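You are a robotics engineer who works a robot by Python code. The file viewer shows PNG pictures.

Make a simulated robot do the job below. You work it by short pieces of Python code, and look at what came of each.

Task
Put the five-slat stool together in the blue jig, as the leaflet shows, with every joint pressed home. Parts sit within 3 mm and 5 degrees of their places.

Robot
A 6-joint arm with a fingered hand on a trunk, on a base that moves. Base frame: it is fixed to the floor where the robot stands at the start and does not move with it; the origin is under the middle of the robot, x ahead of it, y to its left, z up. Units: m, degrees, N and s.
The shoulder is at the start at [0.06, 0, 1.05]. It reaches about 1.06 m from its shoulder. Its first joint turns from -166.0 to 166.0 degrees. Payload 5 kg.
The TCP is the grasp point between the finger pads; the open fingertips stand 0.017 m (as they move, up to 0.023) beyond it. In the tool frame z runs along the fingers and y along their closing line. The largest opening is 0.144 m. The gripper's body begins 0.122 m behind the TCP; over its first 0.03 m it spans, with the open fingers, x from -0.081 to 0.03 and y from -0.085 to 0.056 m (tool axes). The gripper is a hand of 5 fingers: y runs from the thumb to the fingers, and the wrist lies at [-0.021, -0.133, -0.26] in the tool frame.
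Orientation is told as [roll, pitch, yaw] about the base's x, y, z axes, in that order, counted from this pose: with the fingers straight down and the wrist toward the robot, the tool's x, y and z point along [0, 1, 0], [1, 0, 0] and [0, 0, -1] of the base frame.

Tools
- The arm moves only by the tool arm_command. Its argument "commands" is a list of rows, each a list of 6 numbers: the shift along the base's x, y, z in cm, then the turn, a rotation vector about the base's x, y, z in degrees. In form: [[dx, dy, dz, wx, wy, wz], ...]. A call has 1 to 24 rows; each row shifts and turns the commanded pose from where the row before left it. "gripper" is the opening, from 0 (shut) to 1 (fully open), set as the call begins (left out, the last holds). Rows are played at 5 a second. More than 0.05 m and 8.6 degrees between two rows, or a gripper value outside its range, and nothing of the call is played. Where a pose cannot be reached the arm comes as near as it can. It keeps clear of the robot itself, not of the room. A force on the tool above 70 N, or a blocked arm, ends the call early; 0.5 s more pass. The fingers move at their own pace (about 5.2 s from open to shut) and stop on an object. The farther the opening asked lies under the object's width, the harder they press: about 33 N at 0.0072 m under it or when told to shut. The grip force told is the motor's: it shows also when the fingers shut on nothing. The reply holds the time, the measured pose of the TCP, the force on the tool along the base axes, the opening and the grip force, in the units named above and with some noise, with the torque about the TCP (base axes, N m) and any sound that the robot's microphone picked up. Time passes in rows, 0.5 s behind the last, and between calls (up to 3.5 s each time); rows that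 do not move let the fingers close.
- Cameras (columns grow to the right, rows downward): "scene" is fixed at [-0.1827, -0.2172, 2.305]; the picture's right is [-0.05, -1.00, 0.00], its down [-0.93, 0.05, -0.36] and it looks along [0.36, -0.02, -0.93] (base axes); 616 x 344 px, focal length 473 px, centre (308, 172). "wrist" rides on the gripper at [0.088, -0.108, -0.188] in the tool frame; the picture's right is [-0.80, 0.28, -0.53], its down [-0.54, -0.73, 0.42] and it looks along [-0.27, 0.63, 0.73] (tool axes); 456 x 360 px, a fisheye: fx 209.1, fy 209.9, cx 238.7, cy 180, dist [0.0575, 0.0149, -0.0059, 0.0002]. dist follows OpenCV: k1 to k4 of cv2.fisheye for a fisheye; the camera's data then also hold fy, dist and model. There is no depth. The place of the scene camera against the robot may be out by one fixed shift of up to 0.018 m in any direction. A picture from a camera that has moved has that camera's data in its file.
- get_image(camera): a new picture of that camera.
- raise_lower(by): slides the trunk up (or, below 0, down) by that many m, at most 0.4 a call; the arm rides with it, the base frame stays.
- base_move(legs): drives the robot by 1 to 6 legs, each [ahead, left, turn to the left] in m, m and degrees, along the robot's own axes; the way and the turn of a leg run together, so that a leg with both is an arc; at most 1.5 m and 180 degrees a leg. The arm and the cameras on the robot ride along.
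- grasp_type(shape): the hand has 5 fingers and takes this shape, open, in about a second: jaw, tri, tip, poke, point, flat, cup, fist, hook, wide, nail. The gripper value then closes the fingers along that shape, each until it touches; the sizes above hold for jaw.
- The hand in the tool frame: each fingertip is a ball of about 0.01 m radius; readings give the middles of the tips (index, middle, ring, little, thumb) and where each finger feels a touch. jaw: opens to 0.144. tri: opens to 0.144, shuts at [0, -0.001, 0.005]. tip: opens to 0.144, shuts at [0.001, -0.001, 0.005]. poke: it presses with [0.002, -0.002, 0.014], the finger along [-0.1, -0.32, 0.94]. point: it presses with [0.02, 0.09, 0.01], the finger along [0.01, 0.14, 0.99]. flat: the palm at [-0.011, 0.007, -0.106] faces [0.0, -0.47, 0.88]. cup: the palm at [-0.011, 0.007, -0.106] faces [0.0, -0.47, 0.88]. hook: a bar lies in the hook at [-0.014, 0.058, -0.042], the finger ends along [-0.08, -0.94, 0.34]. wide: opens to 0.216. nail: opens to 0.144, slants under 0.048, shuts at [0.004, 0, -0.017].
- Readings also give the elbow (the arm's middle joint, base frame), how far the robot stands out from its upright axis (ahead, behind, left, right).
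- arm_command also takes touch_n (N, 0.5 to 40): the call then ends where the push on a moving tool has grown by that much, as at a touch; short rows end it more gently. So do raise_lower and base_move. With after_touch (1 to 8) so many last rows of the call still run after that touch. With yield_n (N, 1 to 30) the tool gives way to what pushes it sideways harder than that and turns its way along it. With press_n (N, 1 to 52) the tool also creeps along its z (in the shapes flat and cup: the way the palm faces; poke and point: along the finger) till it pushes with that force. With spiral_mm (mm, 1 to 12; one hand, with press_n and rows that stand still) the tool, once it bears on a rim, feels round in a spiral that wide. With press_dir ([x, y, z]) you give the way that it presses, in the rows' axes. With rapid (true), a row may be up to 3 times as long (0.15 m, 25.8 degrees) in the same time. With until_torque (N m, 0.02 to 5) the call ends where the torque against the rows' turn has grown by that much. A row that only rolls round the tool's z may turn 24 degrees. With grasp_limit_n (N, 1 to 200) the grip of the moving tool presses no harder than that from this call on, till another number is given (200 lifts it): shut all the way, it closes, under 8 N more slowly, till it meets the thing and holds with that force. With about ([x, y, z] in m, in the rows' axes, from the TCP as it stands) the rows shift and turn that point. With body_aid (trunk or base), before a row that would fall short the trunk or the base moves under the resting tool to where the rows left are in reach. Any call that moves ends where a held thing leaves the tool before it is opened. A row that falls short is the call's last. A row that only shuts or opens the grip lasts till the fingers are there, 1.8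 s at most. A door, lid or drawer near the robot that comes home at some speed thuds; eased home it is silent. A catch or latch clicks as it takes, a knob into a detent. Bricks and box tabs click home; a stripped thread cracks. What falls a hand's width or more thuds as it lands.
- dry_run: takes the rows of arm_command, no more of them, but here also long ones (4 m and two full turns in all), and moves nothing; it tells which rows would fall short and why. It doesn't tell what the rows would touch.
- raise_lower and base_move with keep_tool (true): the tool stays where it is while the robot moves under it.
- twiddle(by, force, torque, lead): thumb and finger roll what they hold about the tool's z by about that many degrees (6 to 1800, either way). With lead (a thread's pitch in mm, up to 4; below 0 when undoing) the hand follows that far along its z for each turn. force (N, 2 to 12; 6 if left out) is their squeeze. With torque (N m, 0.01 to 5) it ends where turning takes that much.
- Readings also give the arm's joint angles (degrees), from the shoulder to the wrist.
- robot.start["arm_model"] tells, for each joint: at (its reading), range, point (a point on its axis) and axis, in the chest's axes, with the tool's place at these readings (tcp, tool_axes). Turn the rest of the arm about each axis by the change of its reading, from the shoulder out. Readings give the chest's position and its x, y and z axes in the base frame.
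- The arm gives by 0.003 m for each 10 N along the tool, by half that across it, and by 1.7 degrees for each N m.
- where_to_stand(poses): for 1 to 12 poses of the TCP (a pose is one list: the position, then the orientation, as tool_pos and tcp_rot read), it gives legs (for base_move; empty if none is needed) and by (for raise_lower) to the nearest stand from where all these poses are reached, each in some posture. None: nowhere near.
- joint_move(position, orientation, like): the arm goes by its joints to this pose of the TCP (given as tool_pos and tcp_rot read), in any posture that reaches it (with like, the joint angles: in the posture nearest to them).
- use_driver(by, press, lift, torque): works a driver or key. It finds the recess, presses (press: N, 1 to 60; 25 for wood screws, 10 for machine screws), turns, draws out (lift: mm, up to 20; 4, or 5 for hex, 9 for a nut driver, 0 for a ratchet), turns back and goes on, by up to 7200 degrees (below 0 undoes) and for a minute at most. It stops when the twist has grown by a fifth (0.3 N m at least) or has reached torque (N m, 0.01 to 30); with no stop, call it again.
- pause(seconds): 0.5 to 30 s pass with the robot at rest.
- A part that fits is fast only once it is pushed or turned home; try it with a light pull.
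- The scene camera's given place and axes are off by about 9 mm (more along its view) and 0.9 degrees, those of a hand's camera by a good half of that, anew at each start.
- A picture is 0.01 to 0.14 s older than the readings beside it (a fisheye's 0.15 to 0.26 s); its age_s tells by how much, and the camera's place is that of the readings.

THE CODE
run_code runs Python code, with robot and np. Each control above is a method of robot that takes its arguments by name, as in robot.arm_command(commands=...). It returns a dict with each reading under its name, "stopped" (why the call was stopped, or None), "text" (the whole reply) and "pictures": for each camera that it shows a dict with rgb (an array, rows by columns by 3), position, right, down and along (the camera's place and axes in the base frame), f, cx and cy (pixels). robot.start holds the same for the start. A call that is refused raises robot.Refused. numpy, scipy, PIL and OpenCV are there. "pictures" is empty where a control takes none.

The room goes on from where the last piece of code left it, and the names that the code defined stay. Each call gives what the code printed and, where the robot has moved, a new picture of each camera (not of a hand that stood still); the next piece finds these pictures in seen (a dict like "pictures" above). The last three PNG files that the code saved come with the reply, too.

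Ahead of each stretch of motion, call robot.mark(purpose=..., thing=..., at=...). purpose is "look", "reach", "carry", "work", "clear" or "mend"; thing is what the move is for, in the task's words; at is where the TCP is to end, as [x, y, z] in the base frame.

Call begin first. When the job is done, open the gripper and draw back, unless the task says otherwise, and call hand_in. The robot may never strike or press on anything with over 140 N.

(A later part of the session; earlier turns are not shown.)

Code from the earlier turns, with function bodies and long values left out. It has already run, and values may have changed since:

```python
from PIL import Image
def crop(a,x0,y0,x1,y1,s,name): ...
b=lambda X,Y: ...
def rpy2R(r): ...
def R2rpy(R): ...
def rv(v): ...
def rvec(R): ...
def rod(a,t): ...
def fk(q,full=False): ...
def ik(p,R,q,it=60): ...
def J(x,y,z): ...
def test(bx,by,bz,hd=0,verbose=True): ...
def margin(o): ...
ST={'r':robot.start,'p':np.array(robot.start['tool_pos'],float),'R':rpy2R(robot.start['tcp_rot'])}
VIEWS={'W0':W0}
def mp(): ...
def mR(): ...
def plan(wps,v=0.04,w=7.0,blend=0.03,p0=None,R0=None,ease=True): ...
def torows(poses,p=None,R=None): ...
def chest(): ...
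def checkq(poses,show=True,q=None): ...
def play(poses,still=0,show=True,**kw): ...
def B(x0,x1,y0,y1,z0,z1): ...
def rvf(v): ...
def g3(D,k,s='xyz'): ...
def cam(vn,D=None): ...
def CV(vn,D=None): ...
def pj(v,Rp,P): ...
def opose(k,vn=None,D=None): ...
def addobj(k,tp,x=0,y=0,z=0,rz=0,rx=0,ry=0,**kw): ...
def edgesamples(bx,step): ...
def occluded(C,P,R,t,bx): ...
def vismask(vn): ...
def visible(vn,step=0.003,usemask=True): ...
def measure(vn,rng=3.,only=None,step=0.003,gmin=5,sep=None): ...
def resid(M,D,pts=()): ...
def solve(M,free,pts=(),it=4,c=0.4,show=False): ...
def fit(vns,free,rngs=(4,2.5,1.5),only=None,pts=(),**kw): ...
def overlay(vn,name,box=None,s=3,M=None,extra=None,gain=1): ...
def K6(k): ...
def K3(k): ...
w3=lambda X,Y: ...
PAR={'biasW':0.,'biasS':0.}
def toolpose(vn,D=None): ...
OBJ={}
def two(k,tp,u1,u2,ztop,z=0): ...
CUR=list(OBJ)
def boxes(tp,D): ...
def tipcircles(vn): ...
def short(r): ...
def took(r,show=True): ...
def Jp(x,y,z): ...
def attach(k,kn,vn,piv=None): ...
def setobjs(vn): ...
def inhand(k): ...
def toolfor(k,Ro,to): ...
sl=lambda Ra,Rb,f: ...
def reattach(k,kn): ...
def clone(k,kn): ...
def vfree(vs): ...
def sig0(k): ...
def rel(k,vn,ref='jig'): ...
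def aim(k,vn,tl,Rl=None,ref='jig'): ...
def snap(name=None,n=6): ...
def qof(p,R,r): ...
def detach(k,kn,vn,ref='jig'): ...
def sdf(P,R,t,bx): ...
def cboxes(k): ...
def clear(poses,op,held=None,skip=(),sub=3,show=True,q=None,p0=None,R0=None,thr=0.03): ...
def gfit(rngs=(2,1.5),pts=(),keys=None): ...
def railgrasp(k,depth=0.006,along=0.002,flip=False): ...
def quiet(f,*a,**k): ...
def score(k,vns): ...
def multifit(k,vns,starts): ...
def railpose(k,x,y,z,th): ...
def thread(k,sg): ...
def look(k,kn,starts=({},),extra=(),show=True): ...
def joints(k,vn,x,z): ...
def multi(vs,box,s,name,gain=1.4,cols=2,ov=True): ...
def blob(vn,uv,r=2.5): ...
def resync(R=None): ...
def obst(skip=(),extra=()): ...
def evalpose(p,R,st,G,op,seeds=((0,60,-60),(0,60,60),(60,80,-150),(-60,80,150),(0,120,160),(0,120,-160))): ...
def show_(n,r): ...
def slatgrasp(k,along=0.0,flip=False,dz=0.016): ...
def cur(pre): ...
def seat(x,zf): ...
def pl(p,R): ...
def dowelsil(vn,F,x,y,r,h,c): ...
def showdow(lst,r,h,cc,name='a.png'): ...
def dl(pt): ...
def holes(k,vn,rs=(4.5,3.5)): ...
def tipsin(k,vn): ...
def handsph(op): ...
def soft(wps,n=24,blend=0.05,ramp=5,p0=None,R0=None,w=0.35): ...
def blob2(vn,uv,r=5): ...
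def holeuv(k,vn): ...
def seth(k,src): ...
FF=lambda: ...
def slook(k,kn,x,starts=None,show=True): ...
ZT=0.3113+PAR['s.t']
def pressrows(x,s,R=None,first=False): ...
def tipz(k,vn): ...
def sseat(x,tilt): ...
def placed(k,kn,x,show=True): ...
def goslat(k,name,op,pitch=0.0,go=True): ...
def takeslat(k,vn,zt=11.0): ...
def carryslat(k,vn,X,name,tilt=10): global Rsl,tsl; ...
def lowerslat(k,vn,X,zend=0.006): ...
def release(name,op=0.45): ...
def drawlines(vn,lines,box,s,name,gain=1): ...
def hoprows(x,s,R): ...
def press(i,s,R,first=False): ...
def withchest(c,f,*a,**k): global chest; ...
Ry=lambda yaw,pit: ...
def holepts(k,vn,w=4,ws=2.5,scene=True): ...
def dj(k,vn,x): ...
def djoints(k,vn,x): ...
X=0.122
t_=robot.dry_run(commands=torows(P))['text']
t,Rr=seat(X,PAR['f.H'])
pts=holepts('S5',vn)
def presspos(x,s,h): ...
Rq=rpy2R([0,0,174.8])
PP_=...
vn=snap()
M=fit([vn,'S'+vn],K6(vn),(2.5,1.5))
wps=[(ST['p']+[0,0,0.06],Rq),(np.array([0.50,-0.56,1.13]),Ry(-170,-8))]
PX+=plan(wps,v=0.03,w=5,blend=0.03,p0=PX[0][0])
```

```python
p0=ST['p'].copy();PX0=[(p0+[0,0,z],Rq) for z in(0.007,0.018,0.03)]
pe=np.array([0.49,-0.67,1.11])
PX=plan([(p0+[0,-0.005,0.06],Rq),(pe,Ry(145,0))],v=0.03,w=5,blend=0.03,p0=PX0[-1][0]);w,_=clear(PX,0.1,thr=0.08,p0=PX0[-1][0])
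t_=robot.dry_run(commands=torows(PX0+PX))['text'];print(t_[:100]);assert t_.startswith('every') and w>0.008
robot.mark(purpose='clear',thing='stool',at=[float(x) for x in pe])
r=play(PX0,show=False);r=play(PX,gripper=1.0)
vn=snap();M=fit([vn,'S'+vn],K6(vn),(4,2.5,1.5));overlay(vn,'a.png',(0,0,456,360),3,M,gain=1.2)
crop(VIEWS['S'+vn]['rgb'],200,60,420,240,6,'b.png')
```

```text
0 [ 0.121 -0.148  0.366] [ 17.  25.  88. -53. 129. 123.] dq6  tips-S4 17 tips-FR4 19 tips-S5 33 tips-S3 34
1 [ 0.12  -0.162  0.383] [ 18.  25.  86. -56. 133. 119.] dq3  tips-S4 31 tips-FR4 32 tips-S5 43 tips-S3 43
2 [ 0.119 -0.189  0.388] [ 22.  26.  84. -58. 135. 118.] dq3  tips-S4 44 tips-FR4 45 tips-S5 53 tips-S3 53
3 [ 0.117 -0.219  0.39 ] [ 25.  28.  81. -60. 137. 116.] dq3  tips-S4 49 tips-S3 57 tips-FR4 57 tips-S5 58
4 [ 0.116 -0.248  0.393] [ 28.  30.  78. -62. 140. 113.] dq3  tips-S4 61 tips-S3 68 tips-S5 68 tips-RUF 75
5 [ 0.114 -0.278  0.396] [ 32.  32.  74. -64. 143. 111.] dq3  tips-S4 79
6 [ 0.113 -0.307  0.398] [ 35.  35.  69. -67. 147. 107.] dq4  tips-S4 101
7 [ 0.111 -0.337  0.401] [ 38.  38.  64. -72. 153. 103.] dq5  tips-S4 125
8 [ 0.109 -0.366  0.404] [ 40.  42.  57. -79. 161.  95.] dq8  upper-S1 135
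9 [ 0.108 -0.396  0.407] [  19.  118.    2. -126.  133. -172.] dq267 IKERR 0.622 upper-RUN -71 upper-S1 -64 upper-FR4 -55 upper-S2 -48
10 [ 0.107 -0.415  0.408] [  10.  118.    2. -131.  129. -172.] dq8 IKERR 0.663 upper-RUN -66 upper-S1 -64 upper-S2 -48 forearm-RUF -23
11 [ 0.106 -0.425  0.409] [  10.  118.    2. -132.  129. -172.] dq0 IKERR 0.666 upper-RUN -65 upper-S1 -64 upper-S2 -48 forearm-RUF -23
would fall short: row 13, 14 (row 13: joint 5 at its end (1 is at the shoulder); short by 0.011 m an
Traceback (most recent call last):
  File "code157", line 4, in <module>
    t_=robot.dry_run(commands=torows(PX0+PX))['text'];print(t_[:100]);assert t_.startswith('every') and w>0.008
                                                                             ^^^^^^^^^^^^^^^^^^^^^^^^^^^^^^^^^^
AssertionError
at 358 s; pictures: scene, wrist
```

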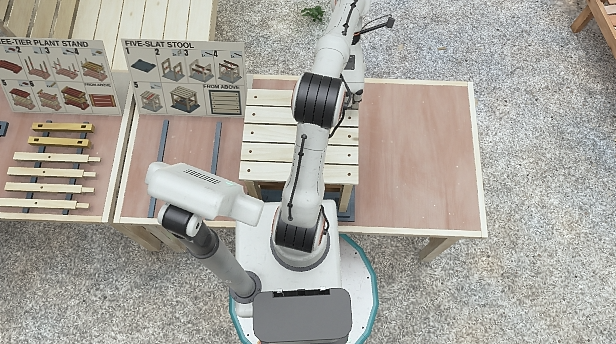

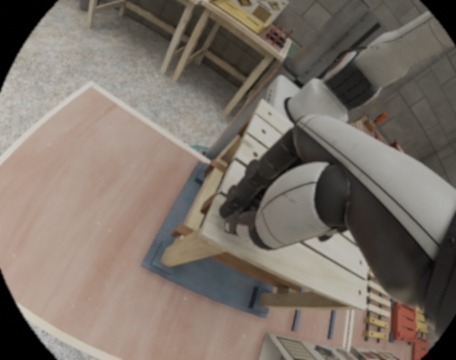

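```python
pe=np.array([0.41,-0.61,1.085])
PX=plan([(p0+[0,-0.005,0.06],Rq),(pe,Ry(160,0))],v=0.03,w=5,blend=0.03,p0=PX0[-1][0]);w,_=clear(PX,0.1,thr=0.08,p0=PX0[-1][0])
t_=robot.dry_run(commands=torows(PX0+PX))['text'];print(t_[:100]);assert t_.startswith('every') and w>0.008
robot.mark(purpose='clear',thing='stool',at=[float(x) for x in pe])
r=play(PX0,show=False);r=play(PX,gripper=1.0)
vn=snap();M=fit([vn,'S'+vn],K6(vn),(4,2.5,1.5));overlay(vn,'a.png',(0,0,456,360),3,M,gain=1.2)
crop(VIEWS['S'+vn]['rgb'],200,60,420,240,6,'b.png')
```

```text
0 [ 0.12  -0.148  0.366] [ 17.  25.  89. -53. 129. 123.] dq6  tips-S4 17 tips-FR4 19 tips-S5 33 tips-S3 33
1 [ 0.116 -0.16   0.381] [ 18.  24.  88. -56. 132. 120.] dq2  tips-S4 30 tips-FR4 32 tips-S3 42 tips-S5 42
2 [ 0.105 -0.185  0.384] [ 21.  24.  88. -57. 132. 119.] dq3  tips-S4 42 tips-FR4 43 tips-S3 46 tips-S5 48
3 [ 0.093 -0.212  0.384] [ 25.  23.  88. -57. 131. 117.] dq3  tips-S4 44 tips-S3 46 tips-S5 52 tips-FR4 54
4 [ 0.081 -0.239  0.384] [ 28.  23.  88. -58. 131. 116.] dq3  tips-S3 52 tips-S4 53 tips-S5 67 tips-FR4 70
5 [ 0.069 -0.266  0.384] [ 31.  24.  88. -59. 131. 115.] dq3  tips-S3 68 tips-S4 70
6 [ 0.057 -0.292  0.384] [ 35.  24.  87. -60. 131. 113.] dq3  tips-S3 88
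7 [ 0.045 -0.319  0.384] [ 38.  25.  86. -61. 131. 112.] dq3  tips-S3 110
8 [ 0.033 -0.346  0.384] [ 41.  26.  84. -62. 131. 110.] dq3  fingers-S3 132
9 [ 0.025 -0.363  0.384] [ 43.  27.  83. -62. 132. 109.] dq2  upper-S1 135
10 [ 0.021 -0.372  0.384] [ 44.  28.  82. -63. 132. 108.] dq1  upper-S1 135
every row is in reach
fingertips at the last pose, as now bent (base frame): [[0.401, -0.621, 1.079]
clock: 362.4 | tool_pos: [0.409, -0.6092, 1.0845] | tcp_rot: [-0.3, 0.2, 159.9] | contact_force: [0.4, 0.3, -1.4] | torque: [0.0, -0.02, 0.02] | opening: 0.1378 | finger_force: 0.1 | fingertips: [[0.0123, 0.081, 0.0051], [-0.0137, 0.0821, 0.0042], [-0.0351, -0.0102, -0.0789], [-0.0518, -0.0112, -0.0881], [0.0003, -0.0826, 0.0029]] | joint angles: [44.1, 27.3, 0.0, 82.3, -62.4, 131.6, 108.5]
view W116 track err mm [-0.2 -0.4 -0.3] deg [ 0.17 -0.27 -0.15]
n 1016 med|r| 0.147
W116.x -0.4±0.4; W116.y -0.2±0.6; W116.z -1.2±0.5; W116.rx -0.08±0.07; W116.ry 0.05±0.07; W116.rz 0.04±0.07
at 367 s; pictures: scene, wrist, a.png, b.png
```

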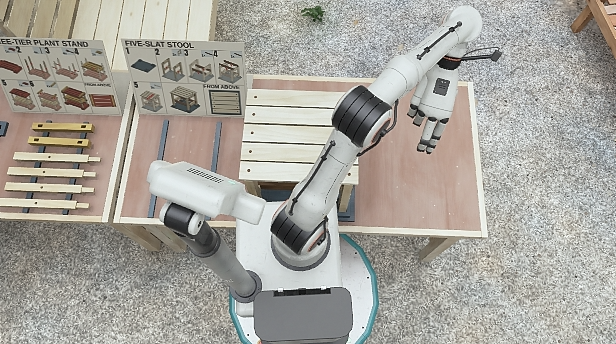

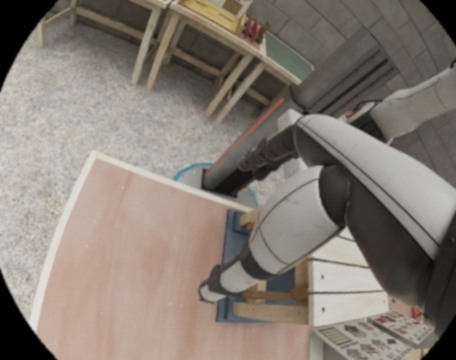

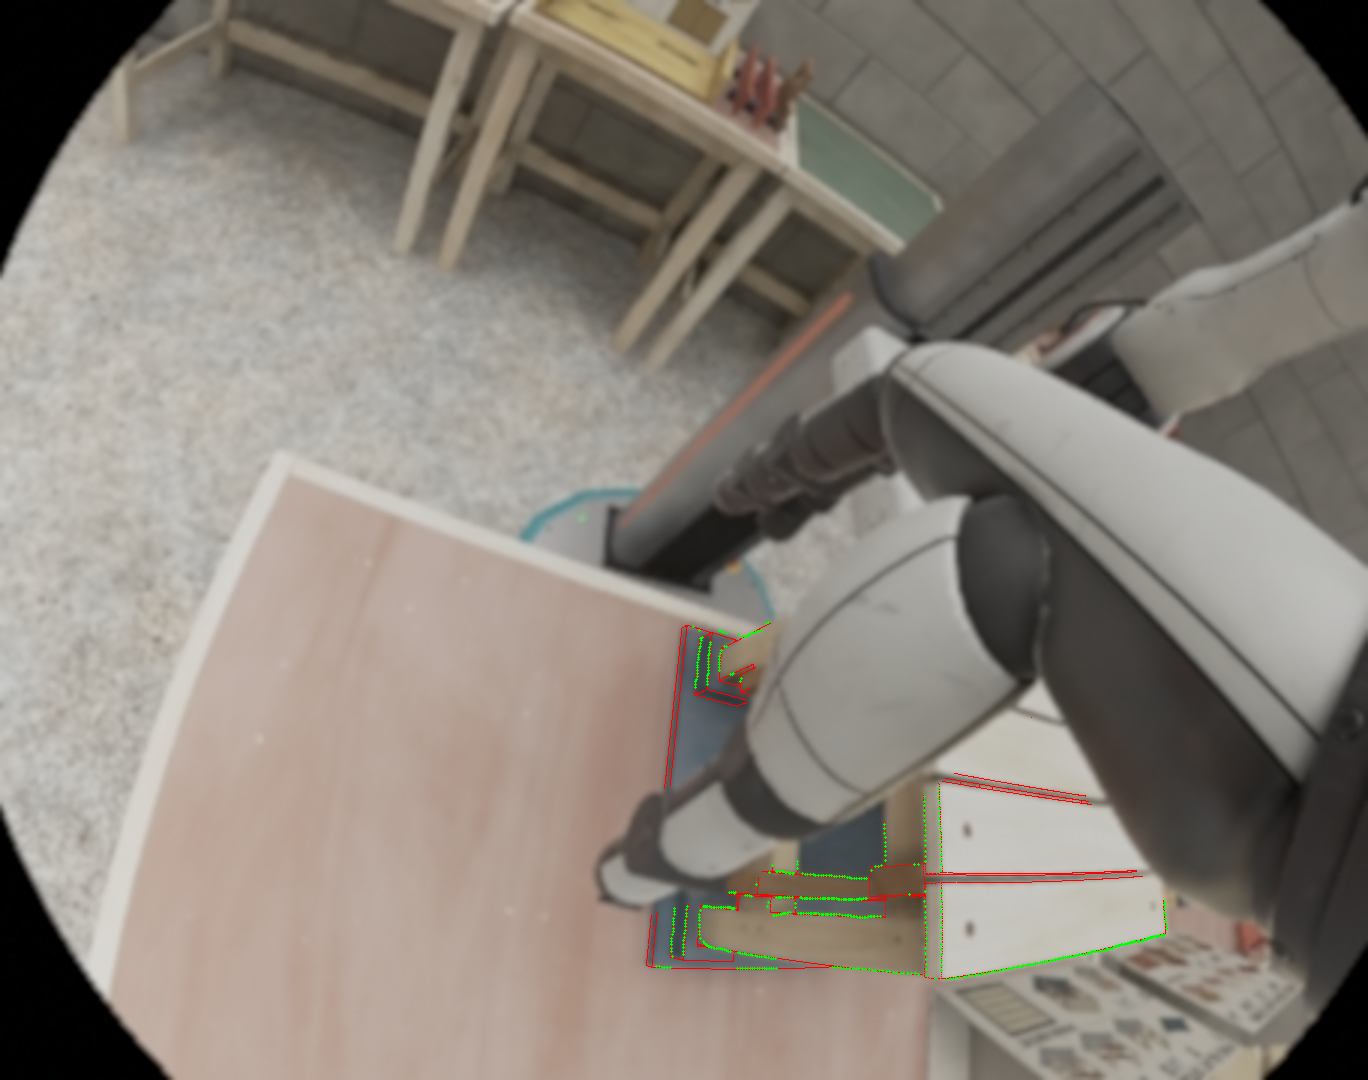

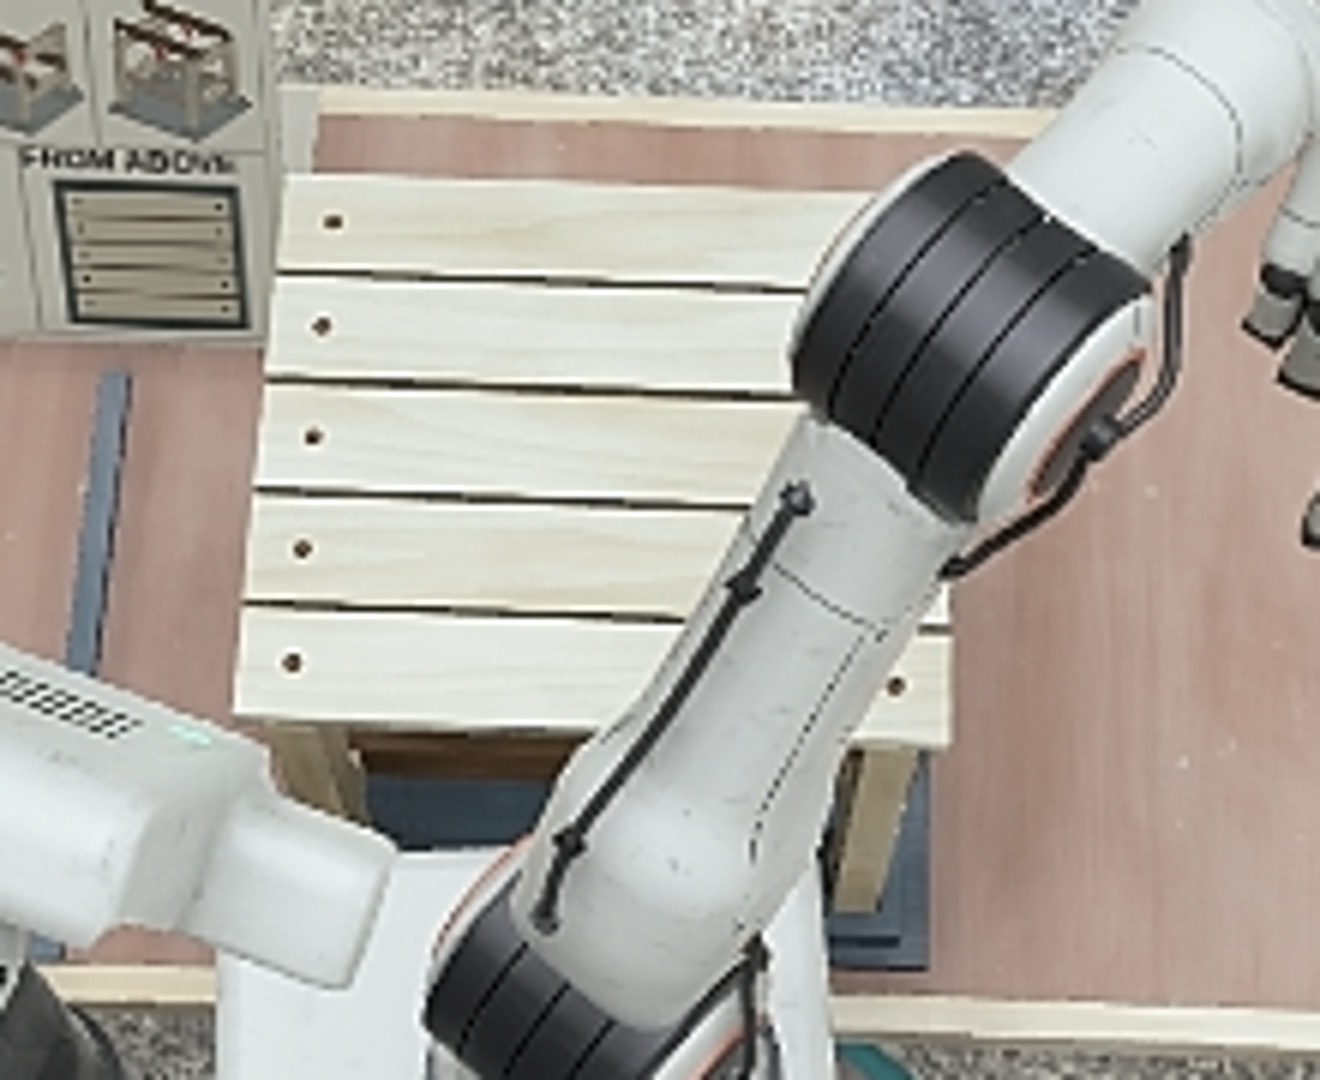

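```python
parts=['FL4','FR4','RLN2','RLF2','RUN','RUF','S1','S2','S3','S4','S5']
vs=['W78','W81','W90','W97','W104','W105','W106','W107','W110','W113','W114','W116']
pts=[]
for k,v in(('S1','W90'),('S2','W90'),('S3','W97'),('S4','W104'),('S4','W105'),('S5','W114')): pts+=holepts(k,v,scene=False)
quiet(fit,vs+['SW97','SW105','SW114','SW116'],sum([K6(k) for k in parts],[])+sum([K6(v) for v in vs],[]),(1.5,1.2),pts=pts)
zl=0.012+PAR['f.z2']-PAR['r.h']
nom={'FL4':(0,.1448,.012),'FR4':(0,-.1448,.012),'RLN2':(-.0913,0,zl),'RLF2':(.0913,0,zl),'RUN':(-.0913,0,.2659),'RUF':(.0913,0,.2659),**{'S%d'%(i+3):(.061*i,0,.3113) for i in range(-2,3)}}
for k in parts:
    a=np.array([PAR[k+'.r'+c] for c in'xyz']);a[2]=(a[2]+90)%180-90
    print(k,'off mm',((g3(PAR,k+'.')-nom[k])*1e3).round(1),'deg',a.round(1))
Image.fromarray(np.vstack([np.clip(VIEWS[v]['rgb'],0,255).astype(np.uint8) for v in('S0','SW116')])).resize((1232,1376),Image.BICUBIC).save('a.png')
```

```text
FL4 off mm [0.3 0.6 0.1] deg [0.1 0.1 0. ]
FR4 off mm [-0.5  0.2  0.2] deg [-0.  -0.  -0.1]
RLN2 off mm [0.  0.5 0.8] deg [ 0.  -0.  -0.2]
RLF2 off mm [-0.2  0.2  0.4] deg [ 0.1  0.  -0.1]
RUN off mm [ 0.5  0.6 -0.2] deg [-0.5 -0.2 -0.5]
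RUF off mm [-0.1  0.   0.2] deg [-0.1 -0.4 -0.2]
S1 off mm [0.5 0.2 1. ] deg [ 0.1 -0.4 -0.3]
S2 off mm [-0.7  0.9  1.1] deg [-0.  -0.1 -0.2]
S3 off mm [-0.8  0.5  0.9] deg [ 0.  -0.1 -0.2]
S4 off mm [-0.   0.5  0.6] deg [ 0.1 -0.8 -0.1]
S5 off mm [-0.6  0.1  0.5] deg [-0.1 -0.5 -0.1]
at 367 s; pictures: a.png
```

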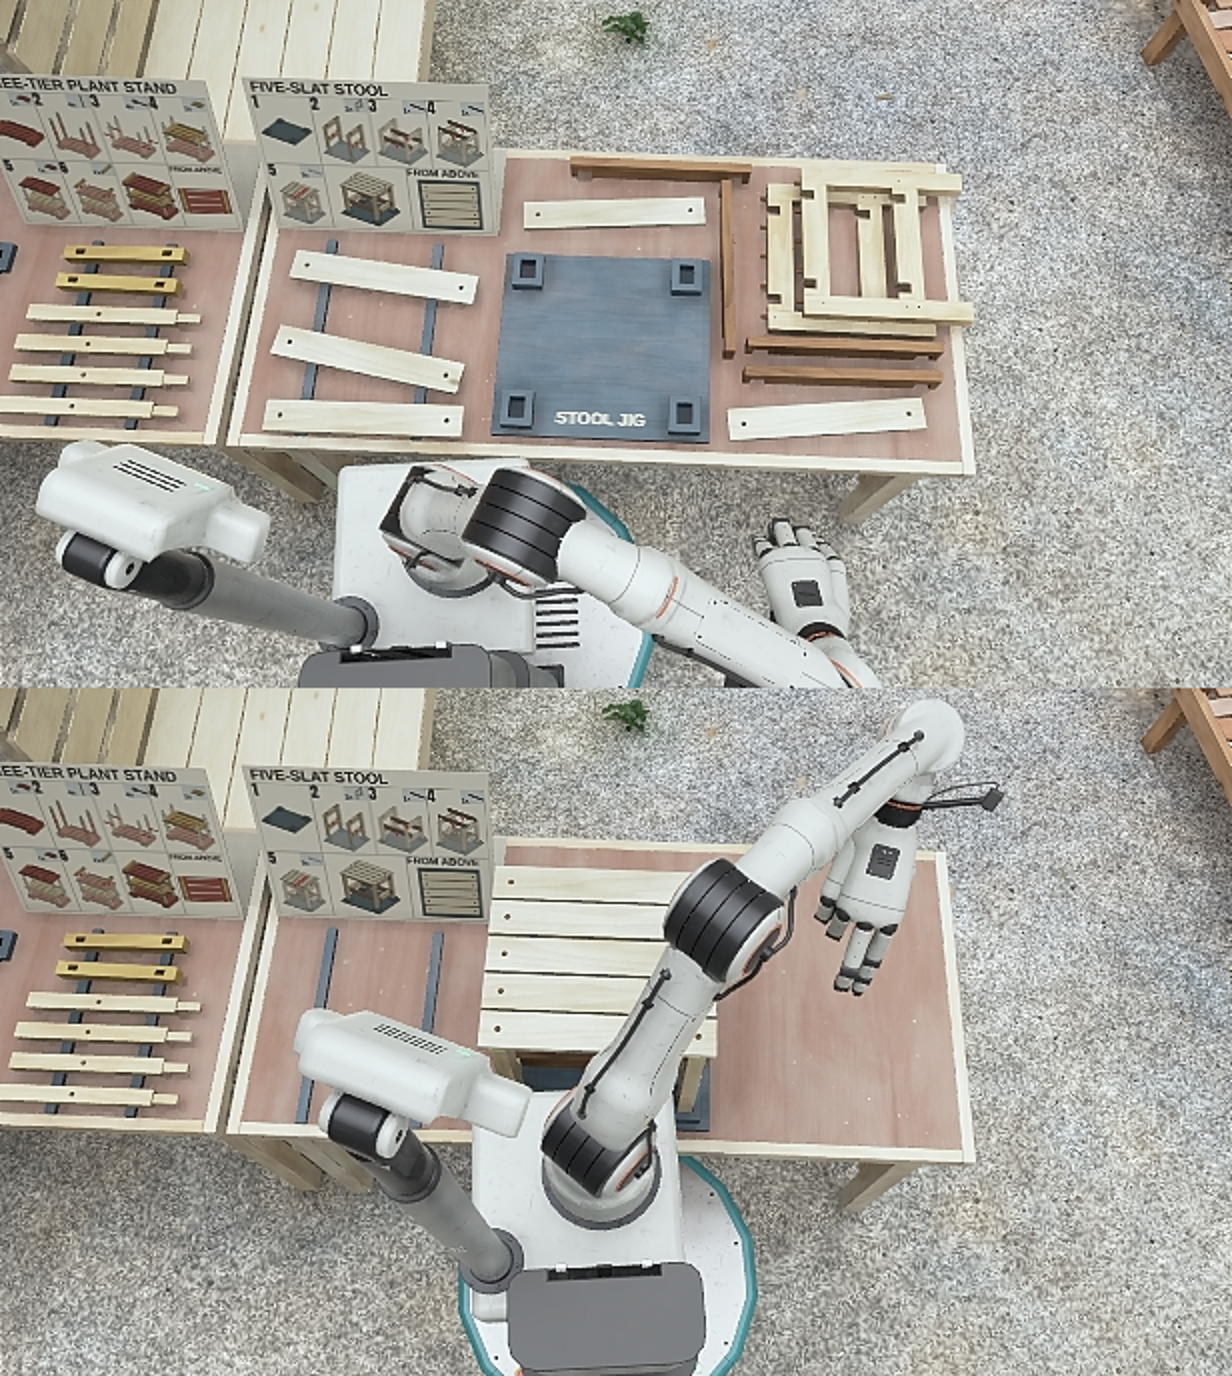

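Request:
hand_in()

```text
Handed in.
```

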